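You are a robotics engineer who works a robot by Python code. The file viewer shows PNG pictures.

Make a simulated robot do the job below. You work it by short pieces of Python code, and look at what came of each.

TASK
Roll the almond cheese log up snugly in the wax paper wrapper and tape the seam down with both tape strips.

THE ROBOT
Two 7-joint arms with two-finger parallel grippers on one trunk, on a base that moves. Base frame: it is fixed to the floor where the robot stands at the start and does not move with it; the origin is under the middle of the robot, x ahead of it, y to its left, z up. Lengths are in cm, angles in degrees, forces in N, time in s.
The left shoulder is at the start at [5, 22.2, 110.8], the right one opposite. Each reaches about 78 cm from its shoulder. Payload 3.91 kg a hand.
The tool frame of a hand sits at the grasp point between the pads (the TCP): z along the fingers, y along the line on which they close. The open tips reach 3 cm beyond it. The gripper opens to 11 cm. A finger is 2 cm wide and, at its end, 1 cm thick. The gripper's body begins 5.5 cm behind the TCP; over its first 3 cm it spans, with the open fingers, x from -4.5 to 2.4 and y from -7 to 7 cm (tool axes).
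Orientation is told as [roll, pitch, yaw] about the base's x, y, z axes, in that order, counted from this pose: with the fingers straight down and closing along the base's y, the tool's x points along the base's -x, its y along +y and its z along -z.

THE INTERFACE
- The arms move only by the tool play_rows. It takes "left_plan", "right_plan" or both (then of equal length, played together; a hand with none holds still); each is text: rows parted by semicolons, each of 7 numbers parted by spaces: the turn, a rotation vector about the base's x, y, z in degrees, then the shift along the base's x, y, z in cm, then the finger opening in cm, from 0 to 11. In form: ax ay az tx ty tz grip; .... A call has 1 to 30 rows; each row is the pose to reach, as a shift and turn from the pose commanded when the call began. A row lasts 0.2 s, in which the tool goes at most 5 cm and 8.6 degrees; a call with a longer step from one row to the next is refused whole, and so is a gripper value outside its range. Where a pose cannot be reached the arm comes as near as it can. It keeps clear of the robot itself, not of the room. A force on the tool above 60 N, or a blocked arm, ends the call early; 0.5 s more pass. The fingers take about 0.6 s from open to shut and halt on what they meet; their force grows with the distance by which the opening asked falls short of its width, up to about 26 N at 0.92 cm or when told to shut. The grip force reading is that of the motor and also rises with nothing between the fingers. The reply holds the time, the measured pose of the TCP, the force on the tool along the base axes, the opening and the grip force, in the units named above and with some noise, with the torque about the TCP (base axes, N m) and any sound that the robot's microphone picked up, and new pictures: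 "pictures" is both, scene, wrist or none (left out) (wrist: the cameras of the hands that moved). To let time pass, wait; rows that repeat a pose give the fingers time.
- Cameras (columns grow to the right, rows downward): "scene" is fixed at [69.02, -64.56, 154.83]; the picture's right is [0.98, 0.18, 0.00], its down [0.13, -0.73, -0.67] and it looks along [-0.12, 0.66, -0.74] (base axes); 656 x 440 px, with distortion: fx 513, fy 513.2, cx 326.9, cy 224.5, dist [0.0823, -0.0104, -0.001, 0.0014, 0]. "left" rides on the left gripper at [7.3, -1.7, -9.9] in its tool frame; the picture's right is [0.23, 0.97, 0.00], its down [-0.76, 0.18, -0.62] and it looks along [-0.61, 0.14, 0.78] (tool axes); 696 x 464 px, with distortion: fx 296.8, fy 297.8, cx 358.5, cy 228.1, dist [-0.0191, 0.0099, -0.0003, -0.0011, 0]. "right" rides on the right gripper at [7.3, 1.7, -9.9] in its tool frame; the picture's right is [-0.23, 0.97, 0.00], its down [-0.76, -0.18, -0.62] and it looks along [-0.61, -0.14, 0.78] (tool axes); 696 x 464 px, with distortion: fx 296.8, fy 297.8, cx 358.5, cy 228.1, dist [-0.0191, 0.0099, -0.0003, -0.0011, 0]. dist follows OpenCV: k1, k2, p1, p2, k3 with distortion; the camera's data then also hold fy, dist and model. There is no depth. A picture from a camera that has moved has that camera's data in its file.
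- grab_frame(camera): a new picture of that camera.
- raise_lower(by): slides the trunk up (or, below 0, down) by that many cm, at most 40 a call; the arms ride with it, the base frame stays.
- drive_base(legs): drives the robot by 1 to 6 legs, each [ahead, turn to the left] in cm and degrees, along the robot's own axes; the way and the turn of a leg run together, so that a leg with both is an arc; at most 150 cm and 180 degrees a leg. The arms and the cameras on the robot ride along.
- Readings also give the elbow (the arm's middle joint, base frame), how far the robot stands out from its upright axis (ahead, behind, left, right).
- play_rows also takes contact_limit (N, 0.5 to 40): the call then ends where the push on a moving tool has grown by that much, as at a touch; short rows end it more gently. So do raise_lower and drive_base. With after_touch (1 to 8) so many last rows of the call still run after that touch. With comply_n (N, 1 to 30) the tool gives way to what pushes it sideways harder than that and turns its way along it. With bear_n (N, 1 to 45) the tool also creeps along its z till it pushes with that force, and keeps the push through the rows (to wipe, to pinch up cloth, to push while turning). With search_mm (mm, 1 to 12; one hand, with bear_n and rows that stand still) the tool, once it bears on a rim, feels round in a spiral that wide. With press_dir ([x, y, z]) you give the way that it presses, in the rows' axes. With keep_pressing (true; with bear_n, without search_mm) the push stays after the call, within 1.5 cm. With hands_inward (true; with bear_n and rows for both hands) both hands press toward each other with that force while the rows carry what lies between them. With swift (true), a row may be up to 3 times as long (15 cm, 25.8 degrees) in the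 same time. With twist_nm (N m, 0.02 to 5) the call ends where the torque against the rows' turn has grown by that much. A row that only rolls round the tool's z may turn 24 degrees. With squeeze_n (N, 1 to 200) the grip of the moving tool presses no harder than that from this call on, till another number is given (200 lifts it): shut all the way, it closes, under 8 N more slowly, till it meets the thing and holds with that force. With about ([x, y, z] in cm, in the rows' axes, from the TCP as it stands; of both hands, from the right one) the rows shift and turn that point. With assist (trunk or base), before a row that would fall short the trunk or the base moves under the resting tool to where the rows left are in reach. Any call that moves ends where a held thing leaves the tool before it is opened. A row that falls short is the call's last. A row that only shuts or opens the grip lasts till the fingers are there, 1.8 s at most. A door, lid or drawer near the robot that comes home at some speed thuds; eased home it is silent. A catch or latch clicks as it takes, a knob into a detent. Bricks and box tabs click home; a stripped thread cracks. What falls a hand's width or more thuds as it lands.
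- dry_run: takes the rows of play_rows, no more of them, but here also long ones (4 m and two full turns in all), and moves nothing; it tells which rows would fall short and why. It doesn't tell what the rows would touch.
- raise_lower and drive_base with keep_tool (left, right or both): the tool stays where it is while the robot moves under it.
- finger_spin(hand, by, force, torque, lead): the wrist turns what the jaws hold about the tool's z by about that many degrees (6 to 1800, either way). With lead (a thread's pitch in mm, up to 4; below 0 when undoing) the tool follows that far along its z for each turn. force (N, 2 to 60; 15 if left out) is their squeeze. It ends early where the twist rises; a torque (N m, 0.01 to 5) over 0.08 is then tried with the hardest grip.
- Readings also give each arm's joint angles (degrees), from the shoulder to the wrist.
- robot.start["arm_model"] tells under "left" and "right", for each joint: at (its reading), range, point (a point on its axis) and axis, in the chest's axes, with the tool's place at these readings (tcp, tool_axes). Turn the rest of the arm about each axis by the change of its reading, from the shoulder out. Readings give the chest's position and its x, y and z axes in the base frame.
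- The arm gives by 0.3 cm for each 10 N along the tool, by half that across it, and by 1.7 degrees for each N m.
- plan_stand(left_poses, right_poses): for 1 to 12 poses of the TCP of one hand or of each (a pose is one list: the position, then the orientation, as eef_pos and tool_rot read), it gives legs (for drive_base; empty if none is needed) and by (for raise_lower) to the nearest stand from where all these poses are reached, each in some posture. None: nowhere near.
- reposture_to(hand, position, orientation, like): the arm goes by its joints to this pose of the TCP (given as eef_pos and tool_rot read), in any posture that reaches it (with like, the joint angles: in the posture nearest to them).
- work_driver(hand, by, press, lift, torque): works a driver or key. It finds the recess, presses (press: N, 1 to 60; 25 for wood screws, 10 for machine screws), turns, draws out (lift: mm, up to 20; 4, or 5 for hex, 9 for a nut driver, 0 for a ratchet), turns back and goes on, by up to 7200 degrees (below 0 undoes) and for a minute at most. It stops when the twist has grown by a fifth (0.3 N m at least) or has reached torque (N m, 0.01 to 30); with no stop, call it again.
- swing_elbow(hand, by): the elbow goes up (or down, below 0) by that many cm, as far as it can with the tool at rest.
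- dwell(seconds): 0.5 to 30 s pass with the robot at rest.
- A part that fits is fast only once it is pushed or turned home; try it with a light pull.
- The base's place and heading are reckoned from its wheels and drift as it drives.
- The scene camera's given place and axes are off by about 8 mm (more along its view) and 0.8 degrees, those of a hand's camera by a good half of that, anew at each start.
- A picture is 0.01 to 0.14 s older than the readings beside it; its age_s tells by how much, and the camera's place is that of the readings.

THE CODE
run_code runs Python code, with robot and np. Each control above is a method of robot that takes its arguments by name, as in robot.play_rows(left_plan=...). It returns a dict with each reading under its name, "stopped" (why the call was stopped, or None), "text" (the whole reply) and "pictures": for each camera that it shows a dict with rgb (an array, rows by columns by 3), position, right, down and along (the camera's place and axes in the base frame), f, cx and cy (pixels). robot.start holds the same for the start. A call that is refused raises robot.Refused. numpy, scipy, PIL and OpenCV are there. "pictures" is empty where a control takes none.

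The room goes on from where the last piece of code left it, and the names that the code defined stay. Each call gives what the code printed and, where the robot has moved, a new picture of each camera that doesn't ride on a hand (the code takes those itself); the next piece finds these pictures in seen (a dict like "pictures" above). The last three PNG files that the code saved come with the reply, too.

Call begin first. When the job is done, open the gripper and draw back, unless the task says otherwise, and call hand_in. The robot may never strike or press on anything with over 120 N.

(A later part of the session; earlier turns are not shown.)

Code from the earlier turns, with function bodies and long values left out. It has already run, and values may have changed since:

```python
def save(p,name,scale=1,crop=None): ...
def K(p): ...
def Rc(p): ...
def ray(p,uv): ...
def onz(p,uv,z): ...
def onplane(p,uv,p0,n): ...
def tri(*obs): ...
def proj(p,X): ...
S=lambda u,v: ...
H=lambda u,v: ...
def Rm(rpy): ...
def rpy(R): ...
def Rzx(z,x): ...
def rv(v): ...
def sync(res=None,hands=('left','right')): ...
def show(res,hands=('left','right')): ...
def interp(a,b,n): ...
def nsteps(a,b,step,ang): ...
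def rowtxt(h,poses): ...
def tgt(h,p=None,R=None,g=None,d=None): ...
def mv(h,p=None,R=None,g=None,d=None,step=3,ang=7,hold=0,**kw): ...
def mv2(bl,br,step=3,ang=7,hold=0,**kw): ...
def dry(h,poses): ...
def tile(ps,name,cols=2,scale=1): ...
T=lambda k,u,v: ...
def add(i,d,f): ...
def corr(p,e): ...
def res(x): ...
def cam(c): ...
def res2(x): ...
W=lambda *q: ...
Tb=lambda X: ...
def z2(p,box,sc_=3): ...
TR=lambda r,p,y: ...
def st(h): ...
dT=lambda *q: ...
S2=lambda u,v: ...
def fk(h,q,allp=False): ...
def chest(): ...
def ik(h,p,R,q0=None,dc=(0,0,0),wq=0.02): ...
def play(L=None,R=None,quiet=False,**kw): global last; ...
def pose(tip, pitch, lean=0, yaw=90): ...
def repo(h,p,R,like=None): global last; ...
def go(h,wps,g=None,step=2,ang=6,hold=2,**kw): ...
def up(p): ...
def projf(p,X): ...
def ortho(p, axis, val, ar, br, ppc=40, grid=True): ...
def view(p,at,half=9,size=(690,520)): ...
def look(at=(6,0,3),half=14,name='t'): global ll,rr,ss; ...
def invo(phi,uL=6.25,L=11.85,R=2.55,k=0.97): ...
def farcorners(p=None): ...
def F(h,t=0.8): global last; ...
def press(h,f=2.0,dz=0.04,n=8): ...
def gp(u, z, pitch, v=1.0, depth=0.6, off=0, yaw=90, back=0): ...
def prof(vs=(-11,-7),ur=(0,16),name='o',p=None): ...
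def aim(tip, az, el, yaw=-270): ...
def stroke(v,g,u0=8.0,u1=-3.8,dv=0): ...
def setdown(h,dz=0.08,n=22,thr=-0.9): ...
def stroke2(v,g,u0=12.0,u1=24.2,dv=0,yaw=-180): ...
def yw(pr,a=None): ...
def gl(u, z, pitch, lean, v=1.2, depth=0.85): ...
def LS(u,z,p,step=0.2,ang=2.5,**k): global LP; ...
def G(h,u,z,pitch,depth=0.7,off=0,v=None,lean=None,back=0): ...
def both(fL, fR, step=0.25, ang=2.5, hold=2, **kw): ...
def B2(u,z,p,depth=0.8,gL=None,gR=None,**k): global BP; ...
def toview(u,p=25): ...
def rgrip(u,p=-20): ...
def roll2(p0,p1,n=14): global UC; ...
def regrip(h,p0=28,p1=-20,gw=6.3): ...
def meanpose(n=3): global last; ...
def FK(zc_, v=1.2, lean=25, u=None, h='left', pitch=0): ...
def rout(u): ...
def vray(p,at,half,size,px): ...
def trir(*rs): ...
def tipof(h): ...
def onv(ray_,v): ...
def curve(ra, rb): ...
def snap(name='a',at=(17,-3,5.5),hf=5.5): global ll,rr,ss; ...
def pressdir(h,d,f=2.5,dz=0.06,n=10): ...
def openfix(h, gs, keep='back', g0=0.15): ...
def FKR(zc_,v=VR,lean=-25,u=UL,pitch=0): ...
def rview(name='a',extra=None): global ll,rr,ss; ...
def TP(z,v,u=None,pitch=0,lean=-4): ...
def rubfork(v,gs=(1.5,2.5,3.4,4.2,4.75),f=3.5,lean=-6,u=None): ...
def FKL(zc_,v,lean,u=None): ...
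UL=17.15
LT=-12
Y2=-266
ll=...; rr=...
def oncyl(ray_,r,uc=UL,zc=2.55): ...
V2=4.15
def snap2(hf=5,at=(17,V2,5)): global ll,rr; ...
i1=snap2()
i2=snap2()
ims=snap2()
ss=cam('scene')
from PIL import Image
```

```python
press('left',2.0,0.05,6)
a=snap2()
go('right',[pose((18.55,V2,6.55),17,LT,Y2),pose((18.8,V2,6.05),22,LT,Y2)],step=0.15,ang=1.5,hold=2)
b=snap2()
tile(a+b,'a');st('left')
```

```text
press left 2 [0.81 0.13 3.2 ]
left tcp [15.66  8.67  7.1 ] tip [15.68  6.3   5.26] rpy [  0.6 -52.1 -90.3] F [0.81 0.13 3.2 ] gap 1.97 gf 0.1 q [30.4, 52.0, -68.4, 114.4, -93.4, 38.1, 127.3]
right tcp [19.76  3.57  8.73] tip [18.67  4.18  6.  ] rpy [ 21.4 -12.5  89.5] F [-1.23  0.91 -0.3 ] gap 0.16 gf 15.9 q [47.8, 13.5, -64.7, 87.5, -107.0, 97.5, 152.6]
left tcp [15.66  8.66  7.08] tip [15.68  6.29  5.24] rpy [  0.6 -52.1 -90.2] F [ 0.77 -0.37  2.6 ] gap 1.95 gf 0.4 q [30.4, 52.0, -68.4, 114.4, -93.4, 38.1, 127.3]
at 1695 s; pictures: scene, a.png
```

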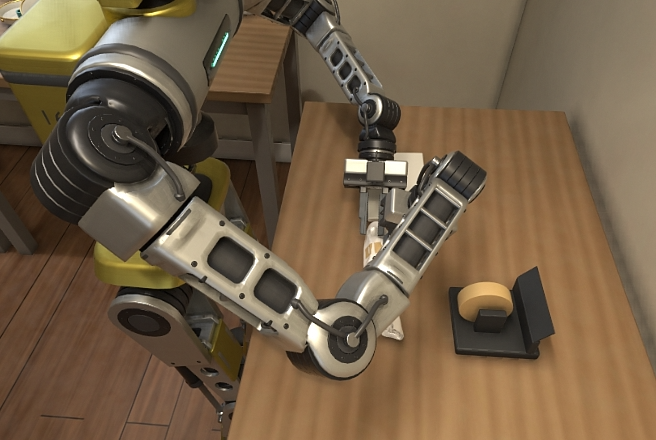

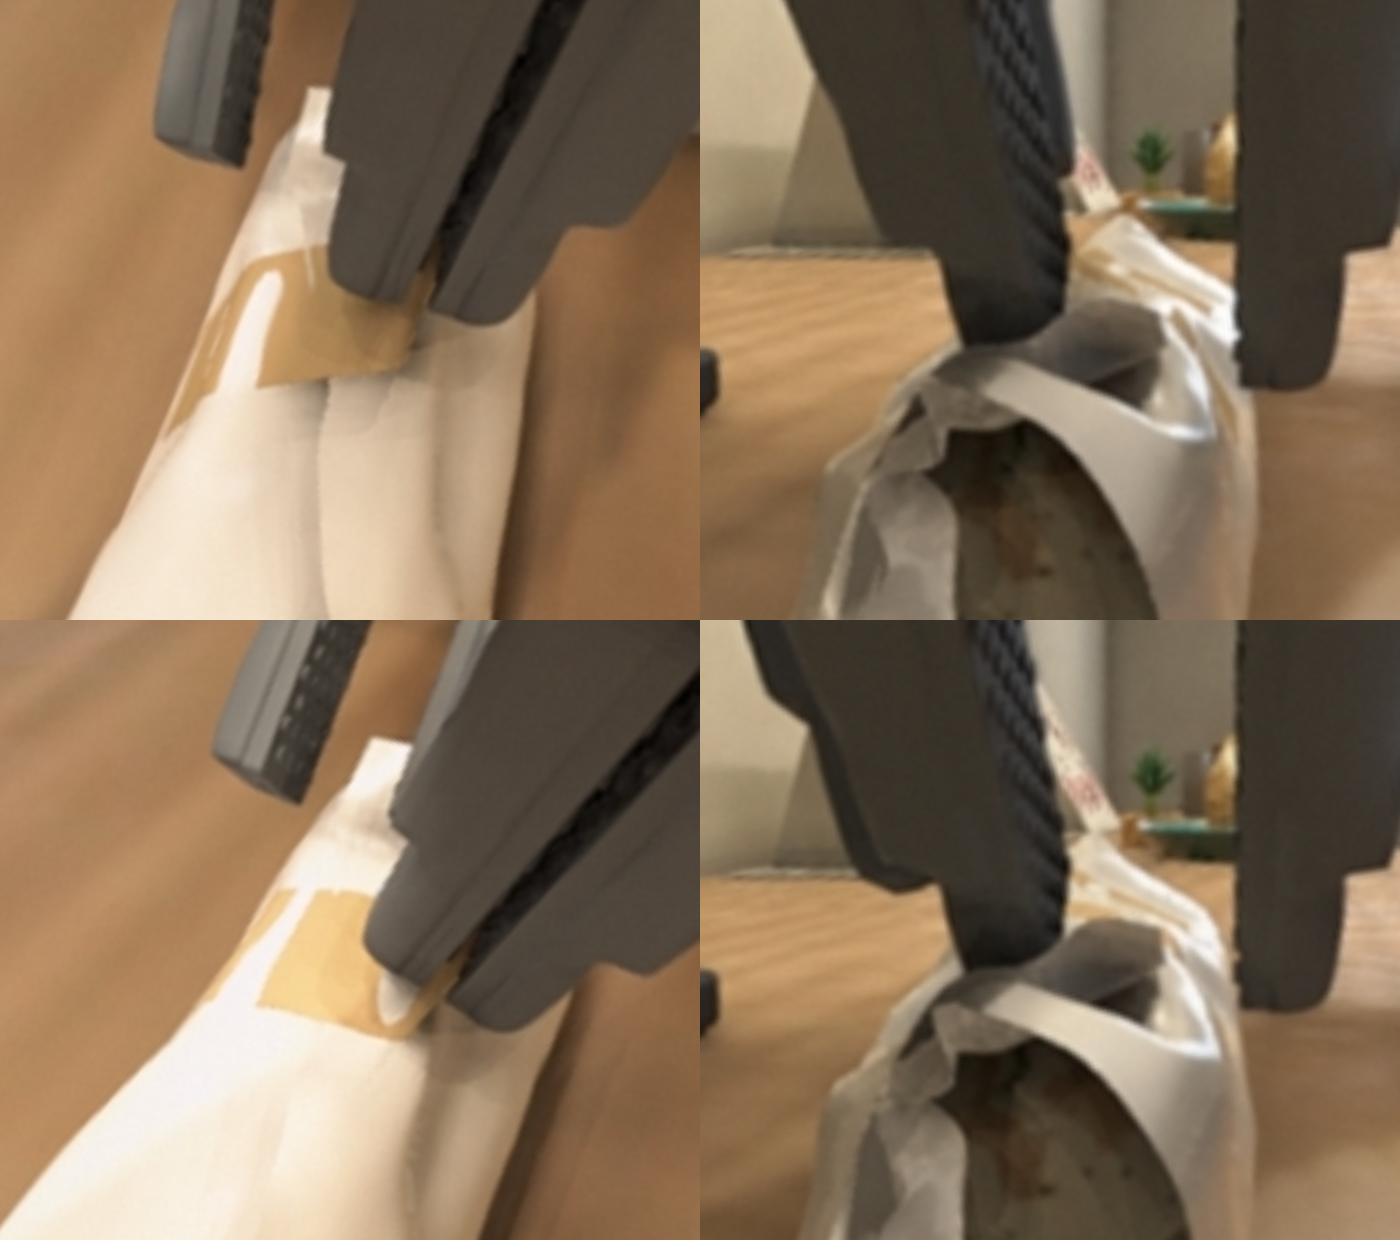

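```python
go('right',[pose((18.95,V2,5.3),30,LT,Y2)],step=0.15,ang=1.5,hold=2)
a=snap2()
go('right',[pose((18.95,V2,4.95),30,LT,Y2)],step=0.1,ang=1.5,hold=2)
b=snap2()
tile(a+b,'a');st('left')
```

```text
right tcp [20.28  3.55  7.94] tip [18.83  4.19  5.39] rpy [ 29.5 -12.7  87.6] F [-1.61  1.14  2.6 ] gap 0.16 gf 15.9 q [48.2, 10.7, -63.6, 77.6, -101.8, 99.7, 148.0]
right tcp [20.24  3.5   7.66] tip [18.79  4.13  5.11] rpy [ 29.5 -12.7  87.6] F [-1.24 -0.4   4.5 ] gap 0.16 gf 15.6 q [48.1, 10.7, -63.7, 77.5, -102.0, 99.4, 147.8]
left tcp [15.67  8.66  7.08] tip [15.69  6.29  5.24] rpy [  0.7 -52.1 -90.3] F [ 1.77 -0.45  1.3 ] gap 1.96 gf 1.0 q [30.4, 52.0, -68.4, 114.4, -93.5, 38.0, 127.3]
at 1699 s; pictures: scene, a.png
```

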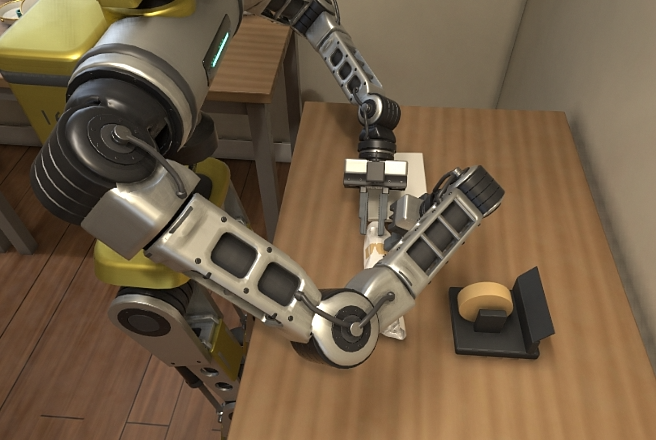

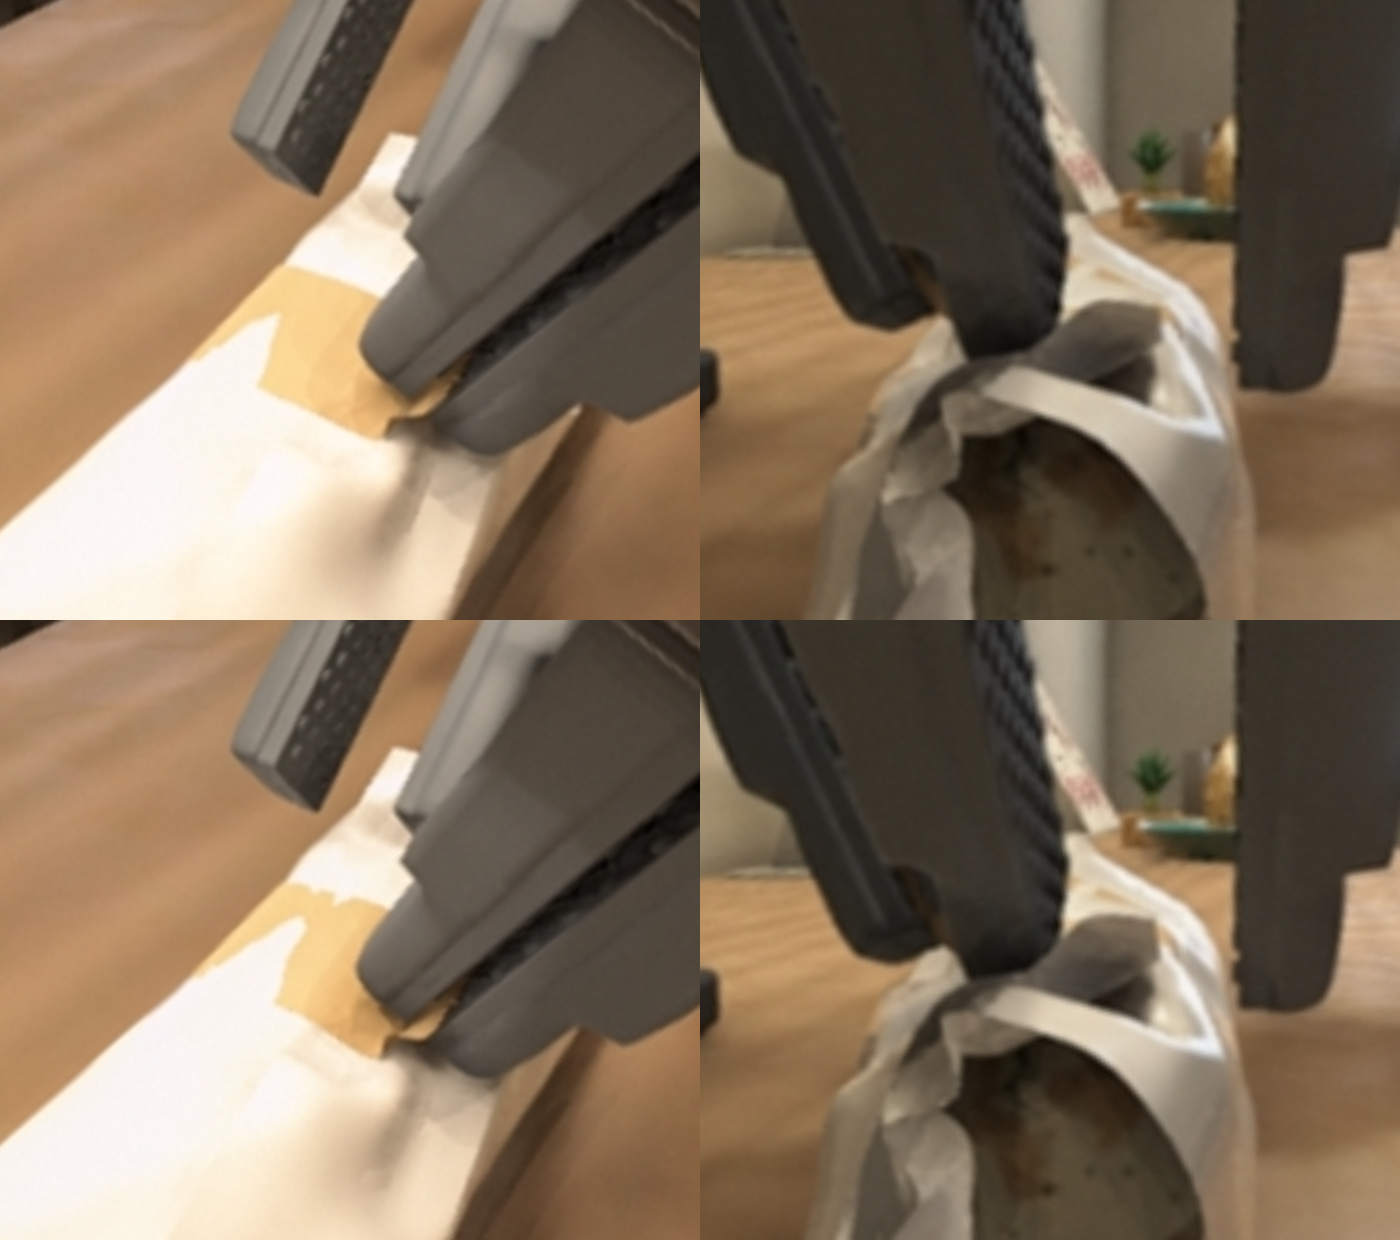

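```python
openfix('right',[0.5,0.85,1.2,1.55,1.9])
a=snap2()
tile(a,'a');st('left')
```

```text
right tcp [21.08  3.61  7.14] tip [19.61  4.25  4.6 ] rpy [ 29.8 -12.6  87.5] F [-0.69  0.16 -0.5 ] gap 1.93 gf 0.0 q [48.7, 9.6, -63.9, 73.8, -102.1, 99.0, 145.7]
left tcp [15.63  8.66  7.07] tip [15.65  6.29  5.23] rpy [  0.6 -52.1 -90.2] F [ 0.47 -0.34  0.7 ] gap 1.96 gf 0.0 q [30.5, 52.0, -68.4, 114.4, -93.4, 38.1, 127.3]
at 1701 s; pictures: scene, a.png
```

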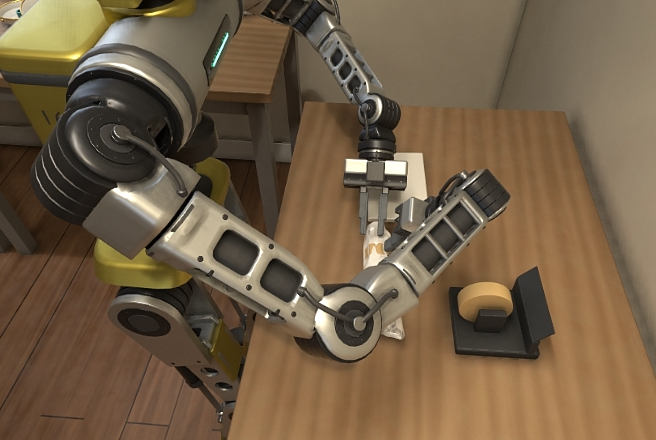

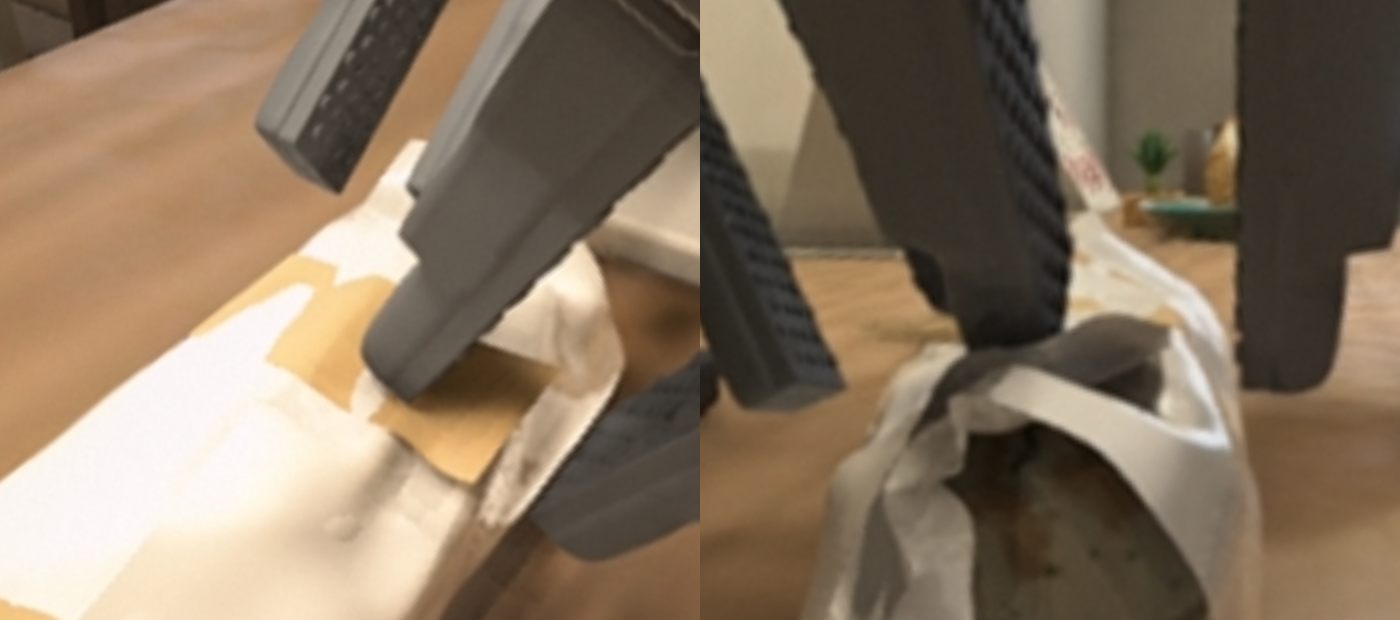

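```python
mv('right',d=dT(1.2,0,1.6),step=0.25,hold=1)
a=snap2()
dry('right',[list(pose((UL+1.5,3.75,8),15,-12,-268))+[1.9],list(TP(7.5,3.75,lean=-12))+[1.9],list(TP(5,3.75,lean=-12))+[0],list(TP(2.2,3.75,lean=-12))+[5.5]])
tile(a,'a')
```

```text
right tcp [22.27  3.5   8.61] tip [20.81  4.13  6.07] rpy [ 29.8 -12.6  87.5] F [-0.13 -1.49  0.9 ] gap 1.94 gf 0.0 q [50.9, 8.9, -63.1, 72.4, -100.9, 100.6, 145.4]
every row is in reach
at 1703 s; pictures: scene, a.png
```

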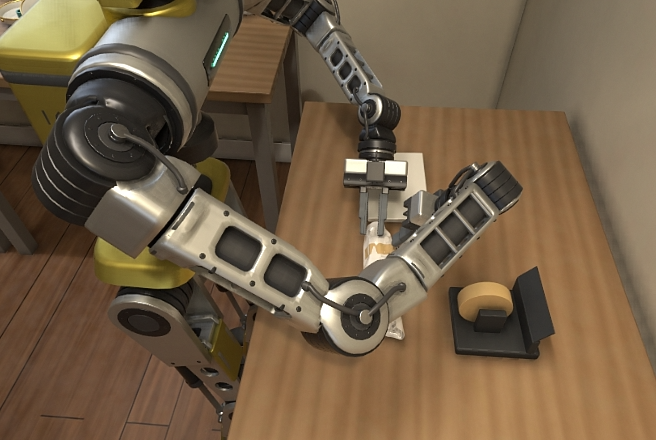

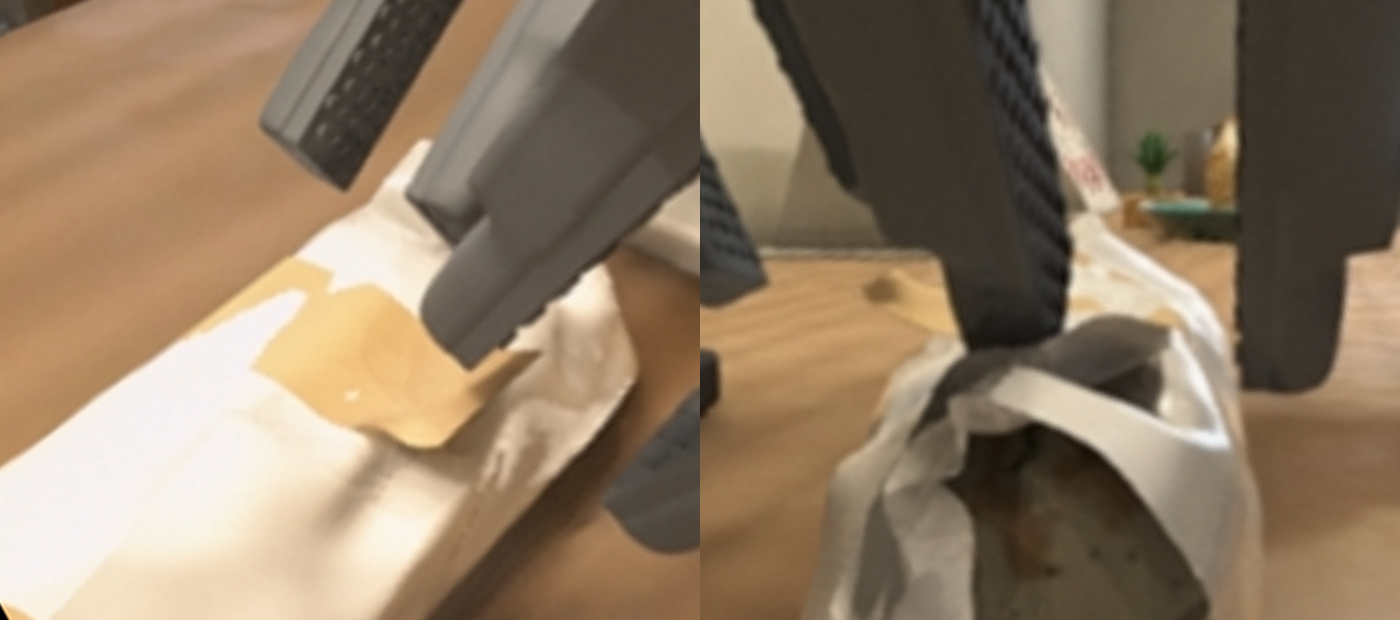

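```python
go('right',[pose((20.9,3.9,8.2),25,-12,-267),pose((UL+1.0,3.75,8.5),8,-12,-269),TP(8.0,3.75,lean=-12)],step=0.6,ang=4,hold=1)
mv('right',g=4,hold=2,squeeze_n=200)
a=snap2(hf=6)
tile(a+[ortho(rr,'v',2.8,(UL-5.5,UL+5.5),(-1.5,8),63),ortho(ll,'v',8.2,(UL-5.5,UL+5.5),(-1.5,8),63)],'a')
```

```text
right tcp [16.95  3.07 10.97] tip [16.97  3.71  8.04] rpy [ -0.4 -12.2  90.3] F [ 0.36 -0.53 -0.6 ] gap 1.94 gf 0.1 q [46.3, 20.5, -70.2, 113.0, -125.8, 93.6, 169.6]
right tcp [17.    2.97 11.  ] tip [17.01  3.61  8.07] rpy [ -0.3 -12.3  90.4] F [-0.51  1.05 -1.3 ] gap 4.06 gf 0.1 q [46.2, 20.7, -70.1, 113.1, -125.7, 93.6, 169.5]
at 1707 s; pictures: scene, a.png
```

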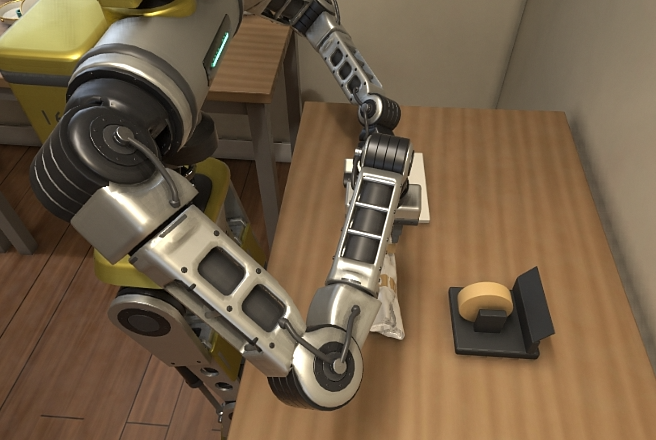

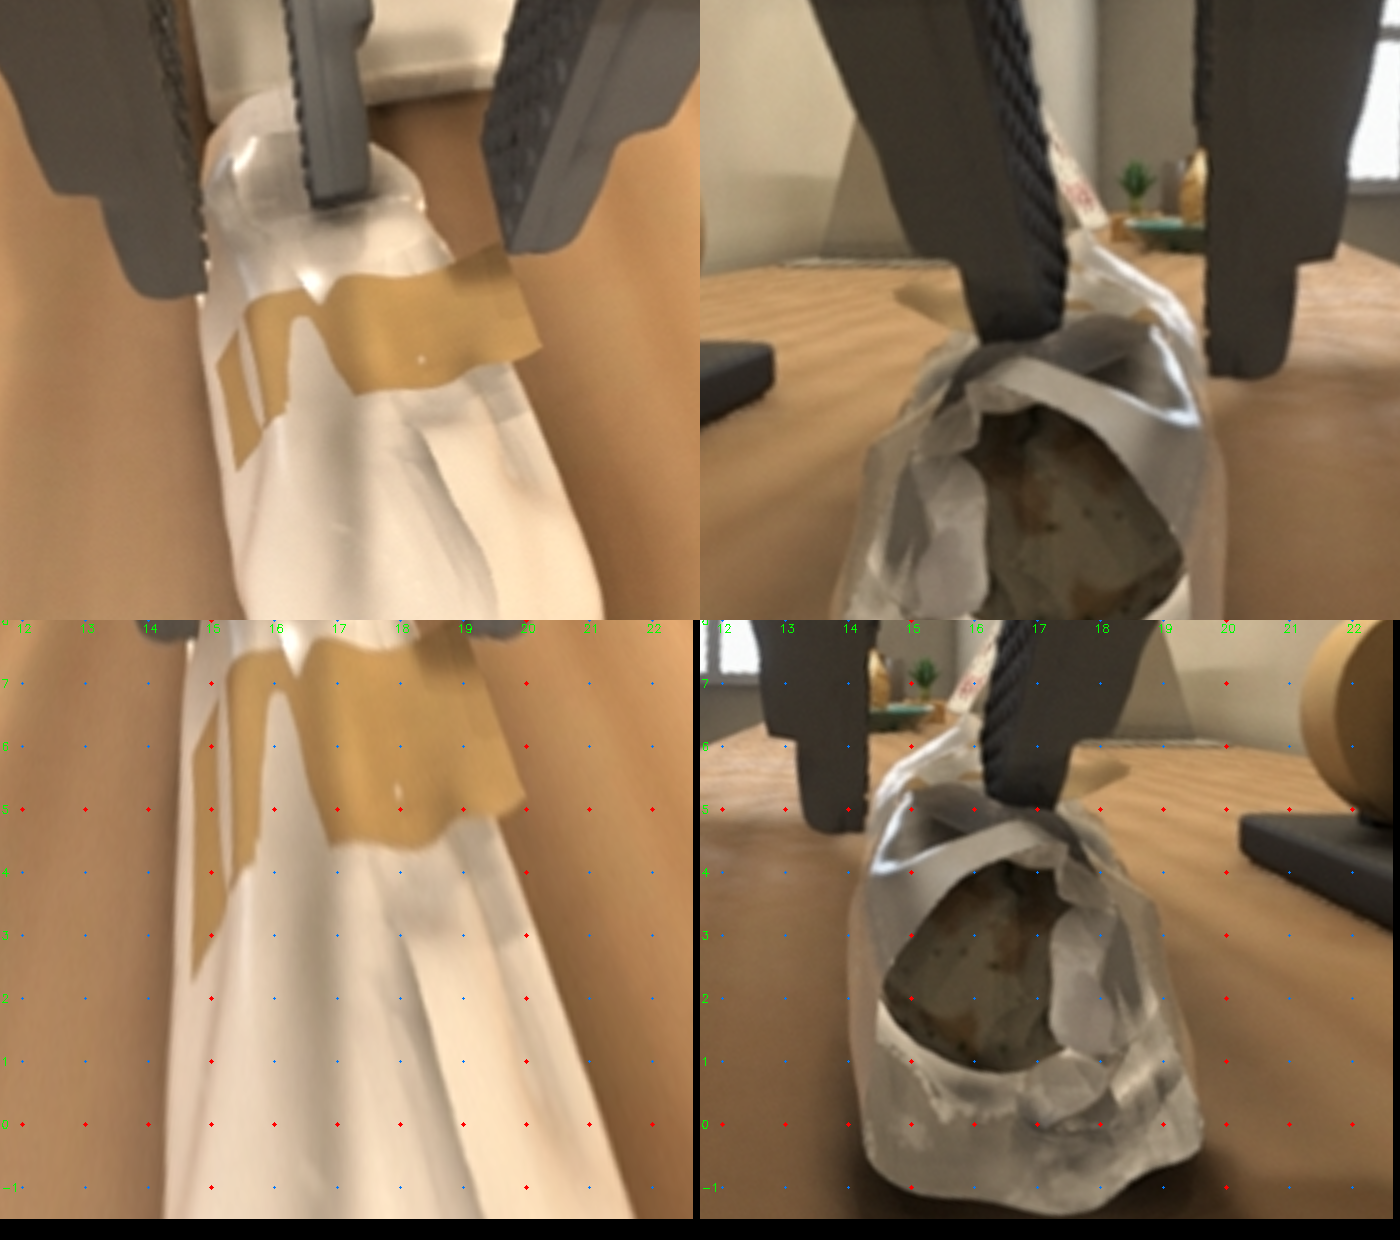

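```python
mv('right',g=0.3,hold=2,squeeze_n=200,quiet=True)
go('right',[TP(6.3,3.75,17.1,lean=-12)],step=0.4,hold=1,quiet=True)
go('right',[TP(5.45,3.75,17.1,lean=-12)],step=0.15,hold=1)
press('right',3.5,0.07,8)
a=snap2(hf=6)
tile(a,'a');st('left')
```

```text
right tcp [16.96  3.15  8.34] tip [16.97  3.79  5.41] rpy [ -0.3 -12.3  90.3] F [-0.9   0.08  0.5 ] gap 0.27 gf 0.1 q [44.1, 21.0, -71.9, 110.5, -128.4, 90.1, 167.7]
press right 6 [ 0.18 -0.22  5.6 ]
right tcp [16.96  3.13  8.2 ] tip [16.97  3.77  5.27] rpy [ -0.3 -12.2  90.4] F [ 0.18 -0.22  5.6 ] gap 0.26 gf 0.0 q [43.8, 21.0, -72.0, 110.2, -128.7, 89.8, 167.5]
left tcp [15.62  8.67  7.07] tip [15.64  6.3   5.23] rpy [  0.6 -52.1 -90.2] F [ 0.46 -0.44  0.9 ] gap 1.96 gf 0.1 q [30.4, 52.0, -68.4, 114.4, -93.4, 38.1, 127.3]
at 1720 s; pictures: scene, a.png
```

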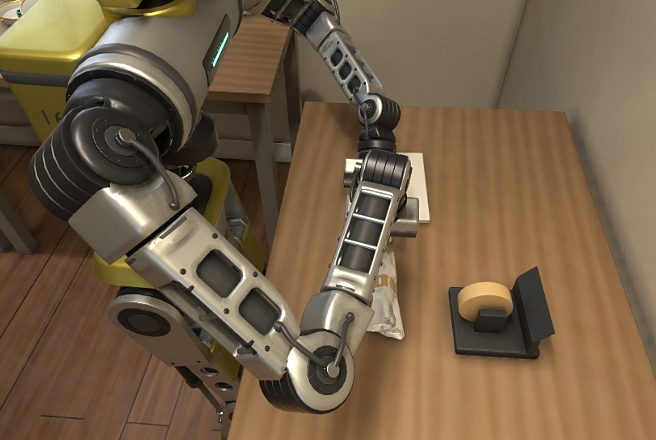

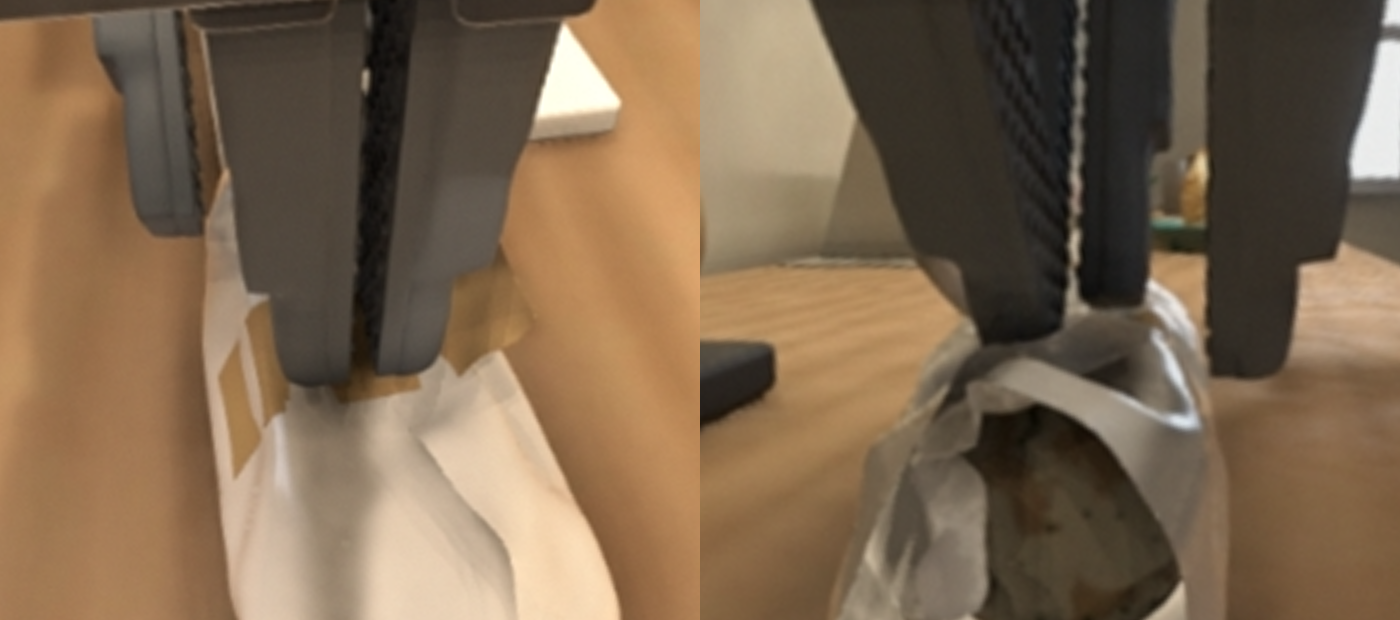

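```python
go('right',[TP(8.0,3.75,17.1,lean=-12)],step=0.3,hold=1,quiet=True)
mv('right',g=6,hold=2,squeeze_n=200,quiet=True)
r1=cam('right')
go('right',[TP(8.5,7.0-5.5,17.1,lean=-12)],step=0.6,hold=2,quiet=True)
r2=cam('right')
import cv2
def enh(im):
    a=np.array(im).astype(float);g=a.mean(2);b=cv2.GaussianBlur(g,(0,0),12);d=cv2.GaussianBlur(g,(0,0),1.5)-b
    return np.clip(128+d*9,0,255).astype(np.uint8)[...,None].repeat(3,2)
v1=view(r1,(17.2,2.5,5),4.5,(700,620));v2=view(r2,(17.2,0.5,5),5.5,(700,620))
print(type(v1))
e1=enh(v1);e2=enh(v2)
if not isinstance(v1,np.ndarray): e1=Image.fromarray(e1);e2=Image.fromarray(e2)
tile([v1,v2,e1,e2],'a')
```

```text
<class 'numpy.ndarray'>
at 1725 s; pictures: scene, a.png
```

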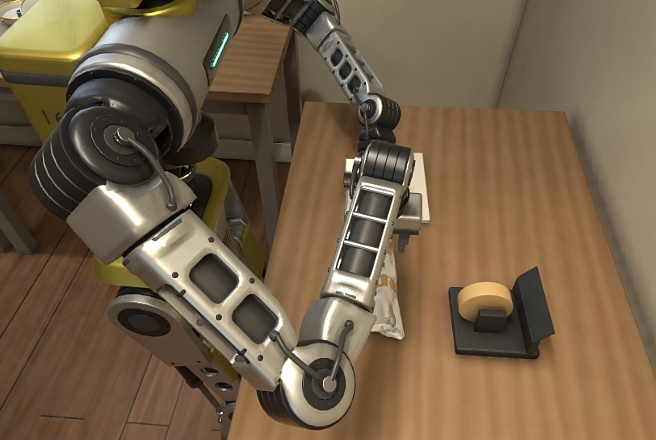

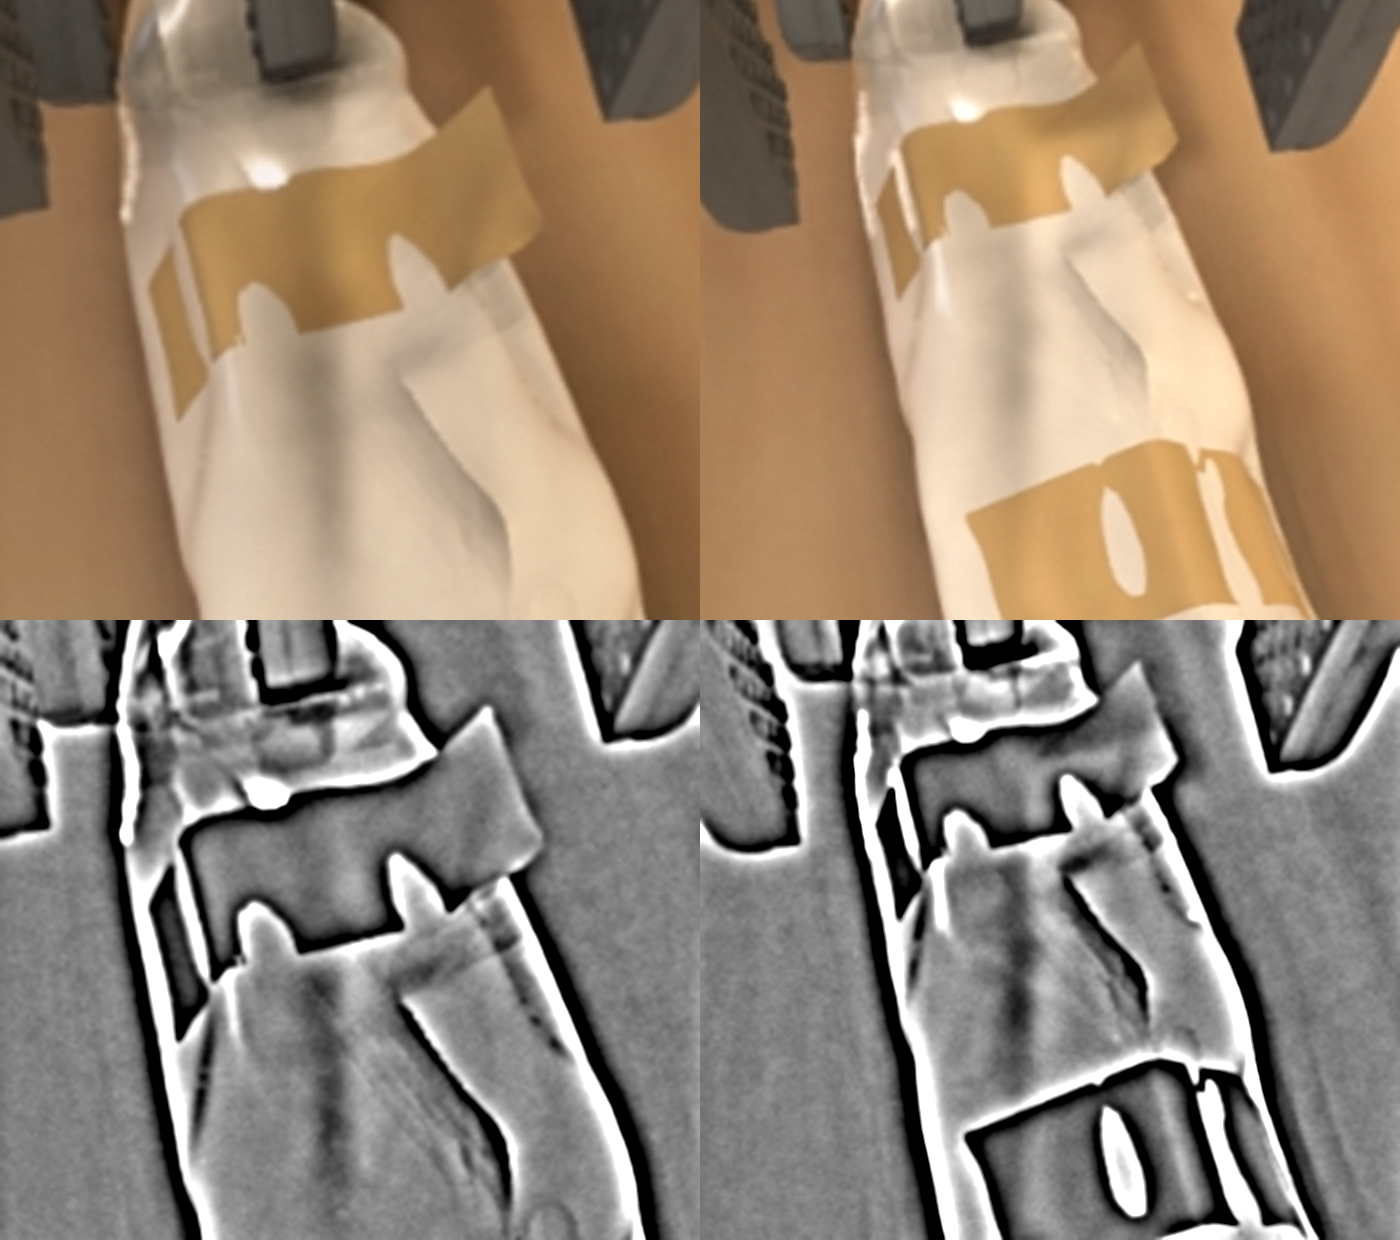

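```python
go('right',[list(TP(7.5,3.75,17.1,lean=-12))+[1.3]],step=0.6,hold=2,quiet=True,squeeze_n=200)
go('right',[TP(5.8,3.75,17.1,lean=-12)],step=0.3,hold=1,quiet=True)
rubfork(3.75,gs=(1.3,2.2,3.0),lean=-12,u=17.1)
a=snap2(hf=6)
tile(a,'a');st('left')
```

```text
1.3 2 [ 0.9 -1.   4.5] [17.1   3.75  5.06] 0.1
2.2 0 [-0.  -0.4  3.8] [17.1   3.75  5.04] 0.0
3.0 1 [ 0.1 -0.6  4.6] [17.1   3.75  4.74] 0.3
left tcp [15.62  8.67  7.07] tip [15.64  6.3   5.23] rpy [  0.6 -52.1 -90.2] F [0.68 0.95 1.4 ] gap 1.97 gf 0.1 q [30.4, 52.0, -68.4, 114.4, -93.4, 38.1, 127.4]
at 1741 s; pictures: scene, a.png
```

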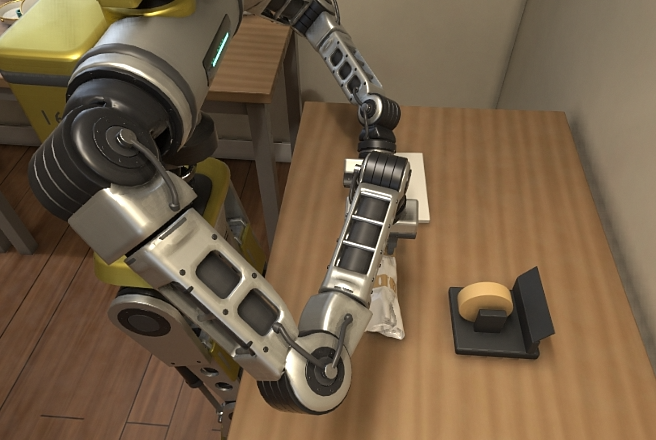

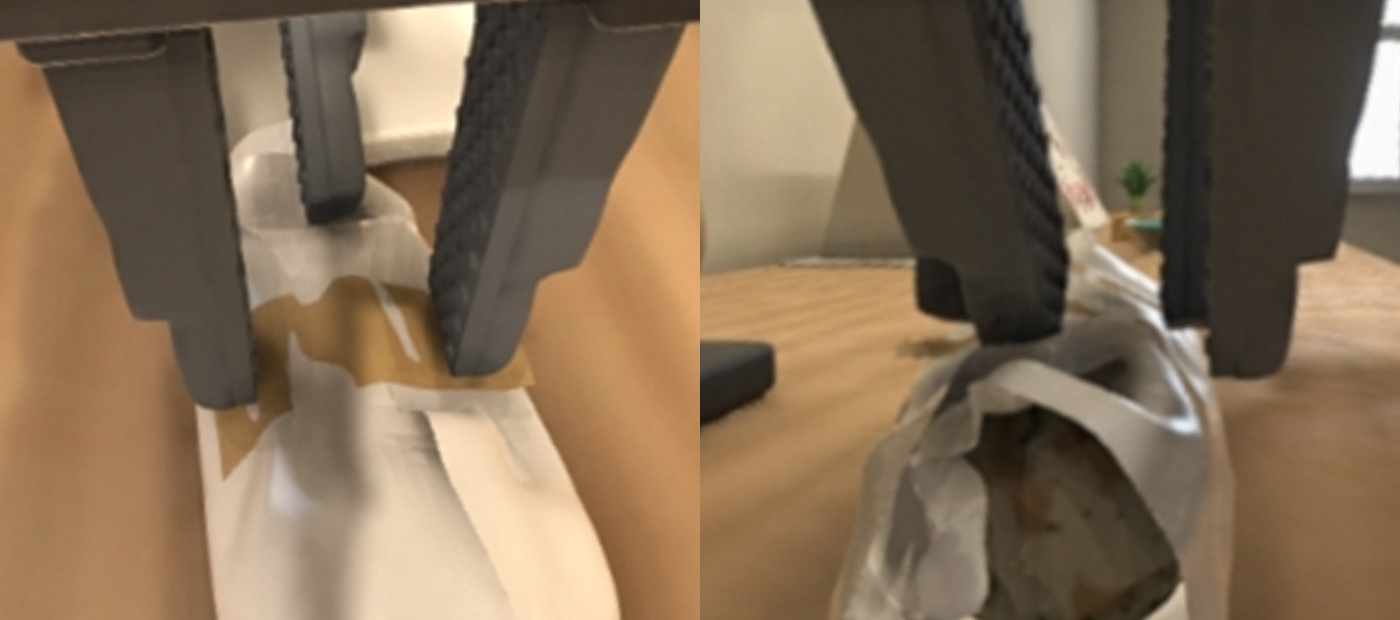

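```python
rubfork(3.75,gs=(3.7,4.3,4.75),lean=-12,u=17.1)
a=snap2(hf=6)
mv('right',d=[0,0,0.25],quiet=True)
mv('right',g=5.6,hold=2,squeeze_n=200,quiet=True)
go('right',[TP(2.0,3.75,17.1,lean=-12)],step=0.25,hold=1)
b=snap2(hf=6,at=(17,4,4))
tile(a+b,'a');st('left')
```

```text
3.7 2 [ 0.8 -0.3  5.5] [17.1   3.75  4.37] 0.3
4.3 0 [-0.4 -0.6  5. ] [17.1   3.75  4.13] 0.1
4.75 0 [ 0.5 -0.6  2.7] [17.1   3.75  3.72] 0.2
right tcp [16.91  3.02  4.87] tip [16.93  3.64  1.94] rpy [ -0.4 -12.   90.4] F [0.74 0.44 0.1 ] gap 5.66 gf 0.4 q [40.7, 20.9, -73.3, 106.5, -132.1, 85.9, 164.9]
left tcp [15.72  8.89  7.22] tip [15.73  6.52  5.38] rpy [  0.5 -52.1 -90.2] F [0.32 0.27 1.5 ] gap 1.96 gf 0.0 q [30.5, 52.0, -68.4, 114.4, -93.4, 38.2, 127.4]
at 1758 s; pictures: scene, a.png
```

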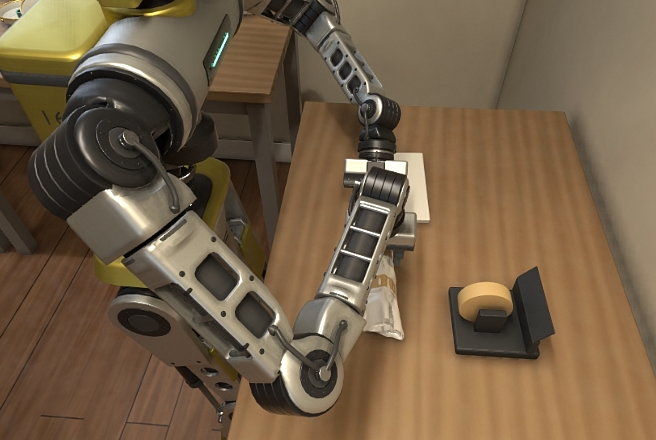

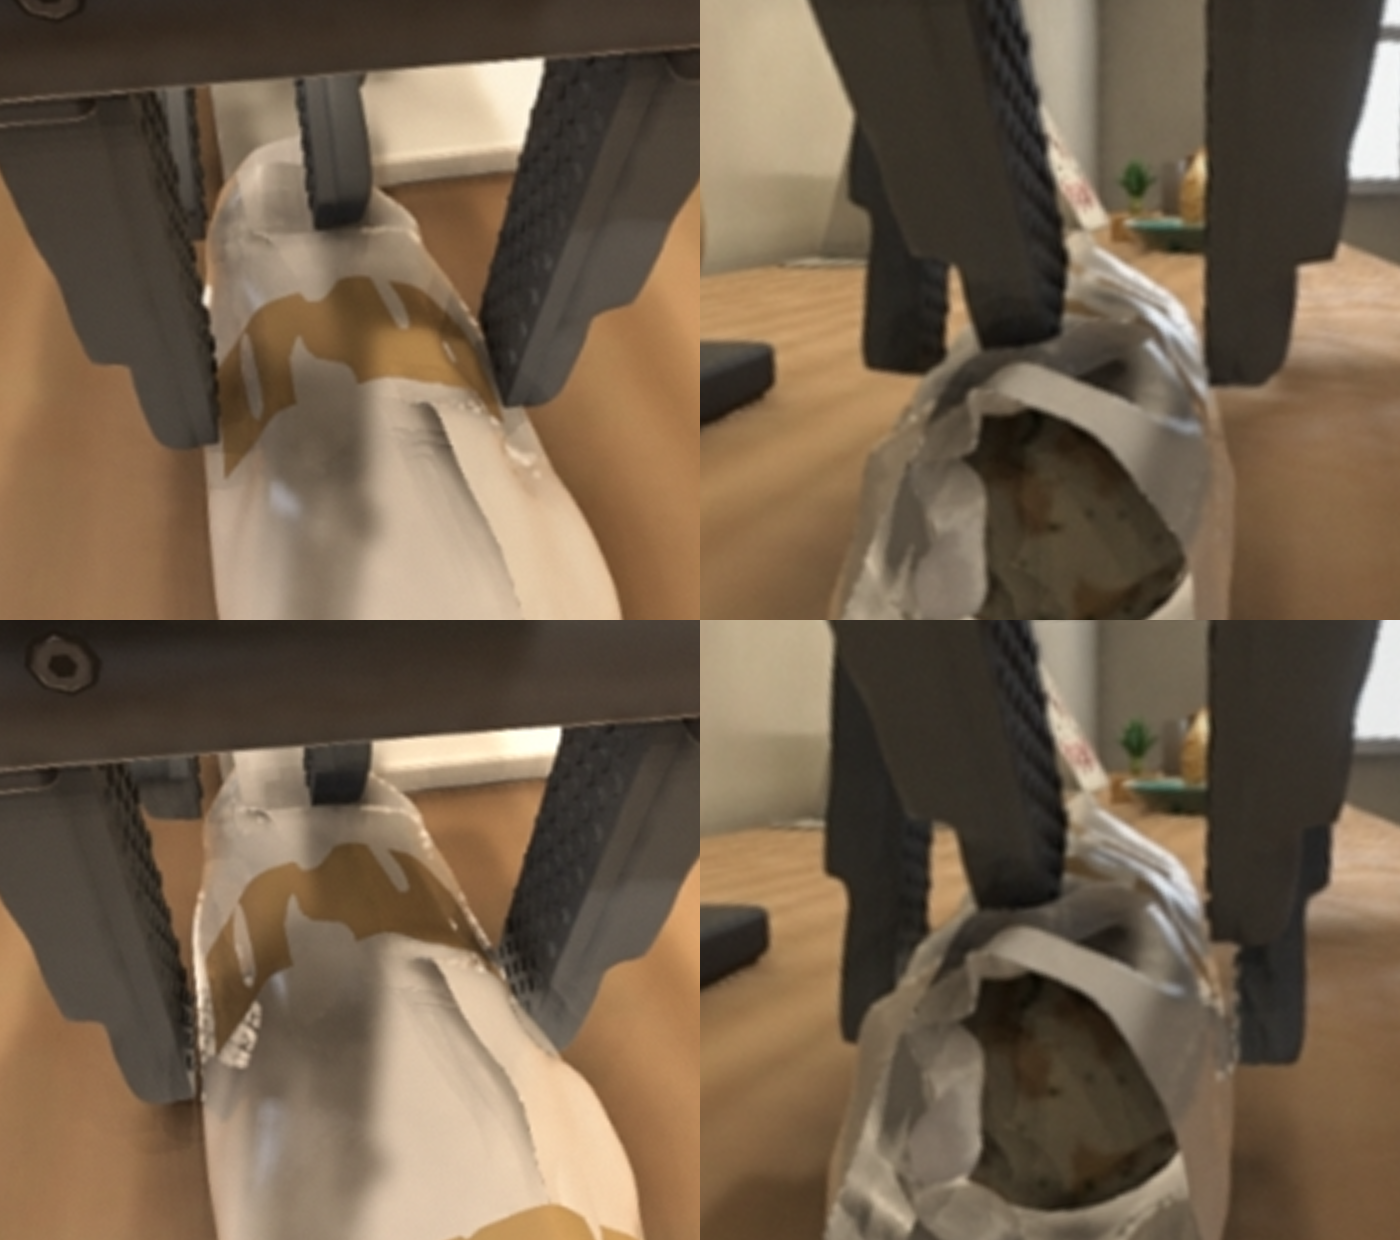

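```python
mv('right',g=4.2,hold=6,squeeze_n=7)
a=snap2(hf=6,at=(17,4,4))
mv('right',g=6.6,hold=3,squeeze_n=200)
go('right',[TP(8.0,3.75,17.1,lean=-12)],step=0.5,hold=1)
b=snap2(hf=6,at=(17,3,4.5))
tile(a+b,'a');st('left')
```

```text
right tcp [16.92  3.02  4.88] tip [16.94  3.64  1.95] rpy [ -0.5 -12.   90.4] F [ 0.58 -0.25  0.2 ] gap 5.25 gf 5.4 q [40.7, 20.9, -73.3, 106.5, -132.2, 85.9, 164.9]
right tcp [16.92  3.02  4.88] tip [16.94  3.64  1.95] rpy [ -0.5 -12.   90.4] F [ 0.85  0.53 -0.2 ] gap 6.57 gf 0.1 q [40.7, 20.9, -73.3, 106.5, -132.2, 85.9, 164.9]
right tcp [16.98  3.07 10.92] tip [17.01  3.7   7.99] rpy [ -0.5 -12.   90.4] F [ 0.59 -0.15  0.3 ] gap 6.57 gf 0.0 q [45.9, 20.4, -69.9, 112.9, -126.2, 93.9, 169.2]
left tcp [15.72  8.88  7.21] tip [15.73  6.51  5.37] rpy [  0.5 -52.1 -90.2] F [-0.36  0.43  1.6 ] gap 1.95 gf 0.0 q [30.4, 51.9, -68.4, 114.3, -93.4, 38.1, 127.3]
at 1764 s; pictures: scene, a.png
```

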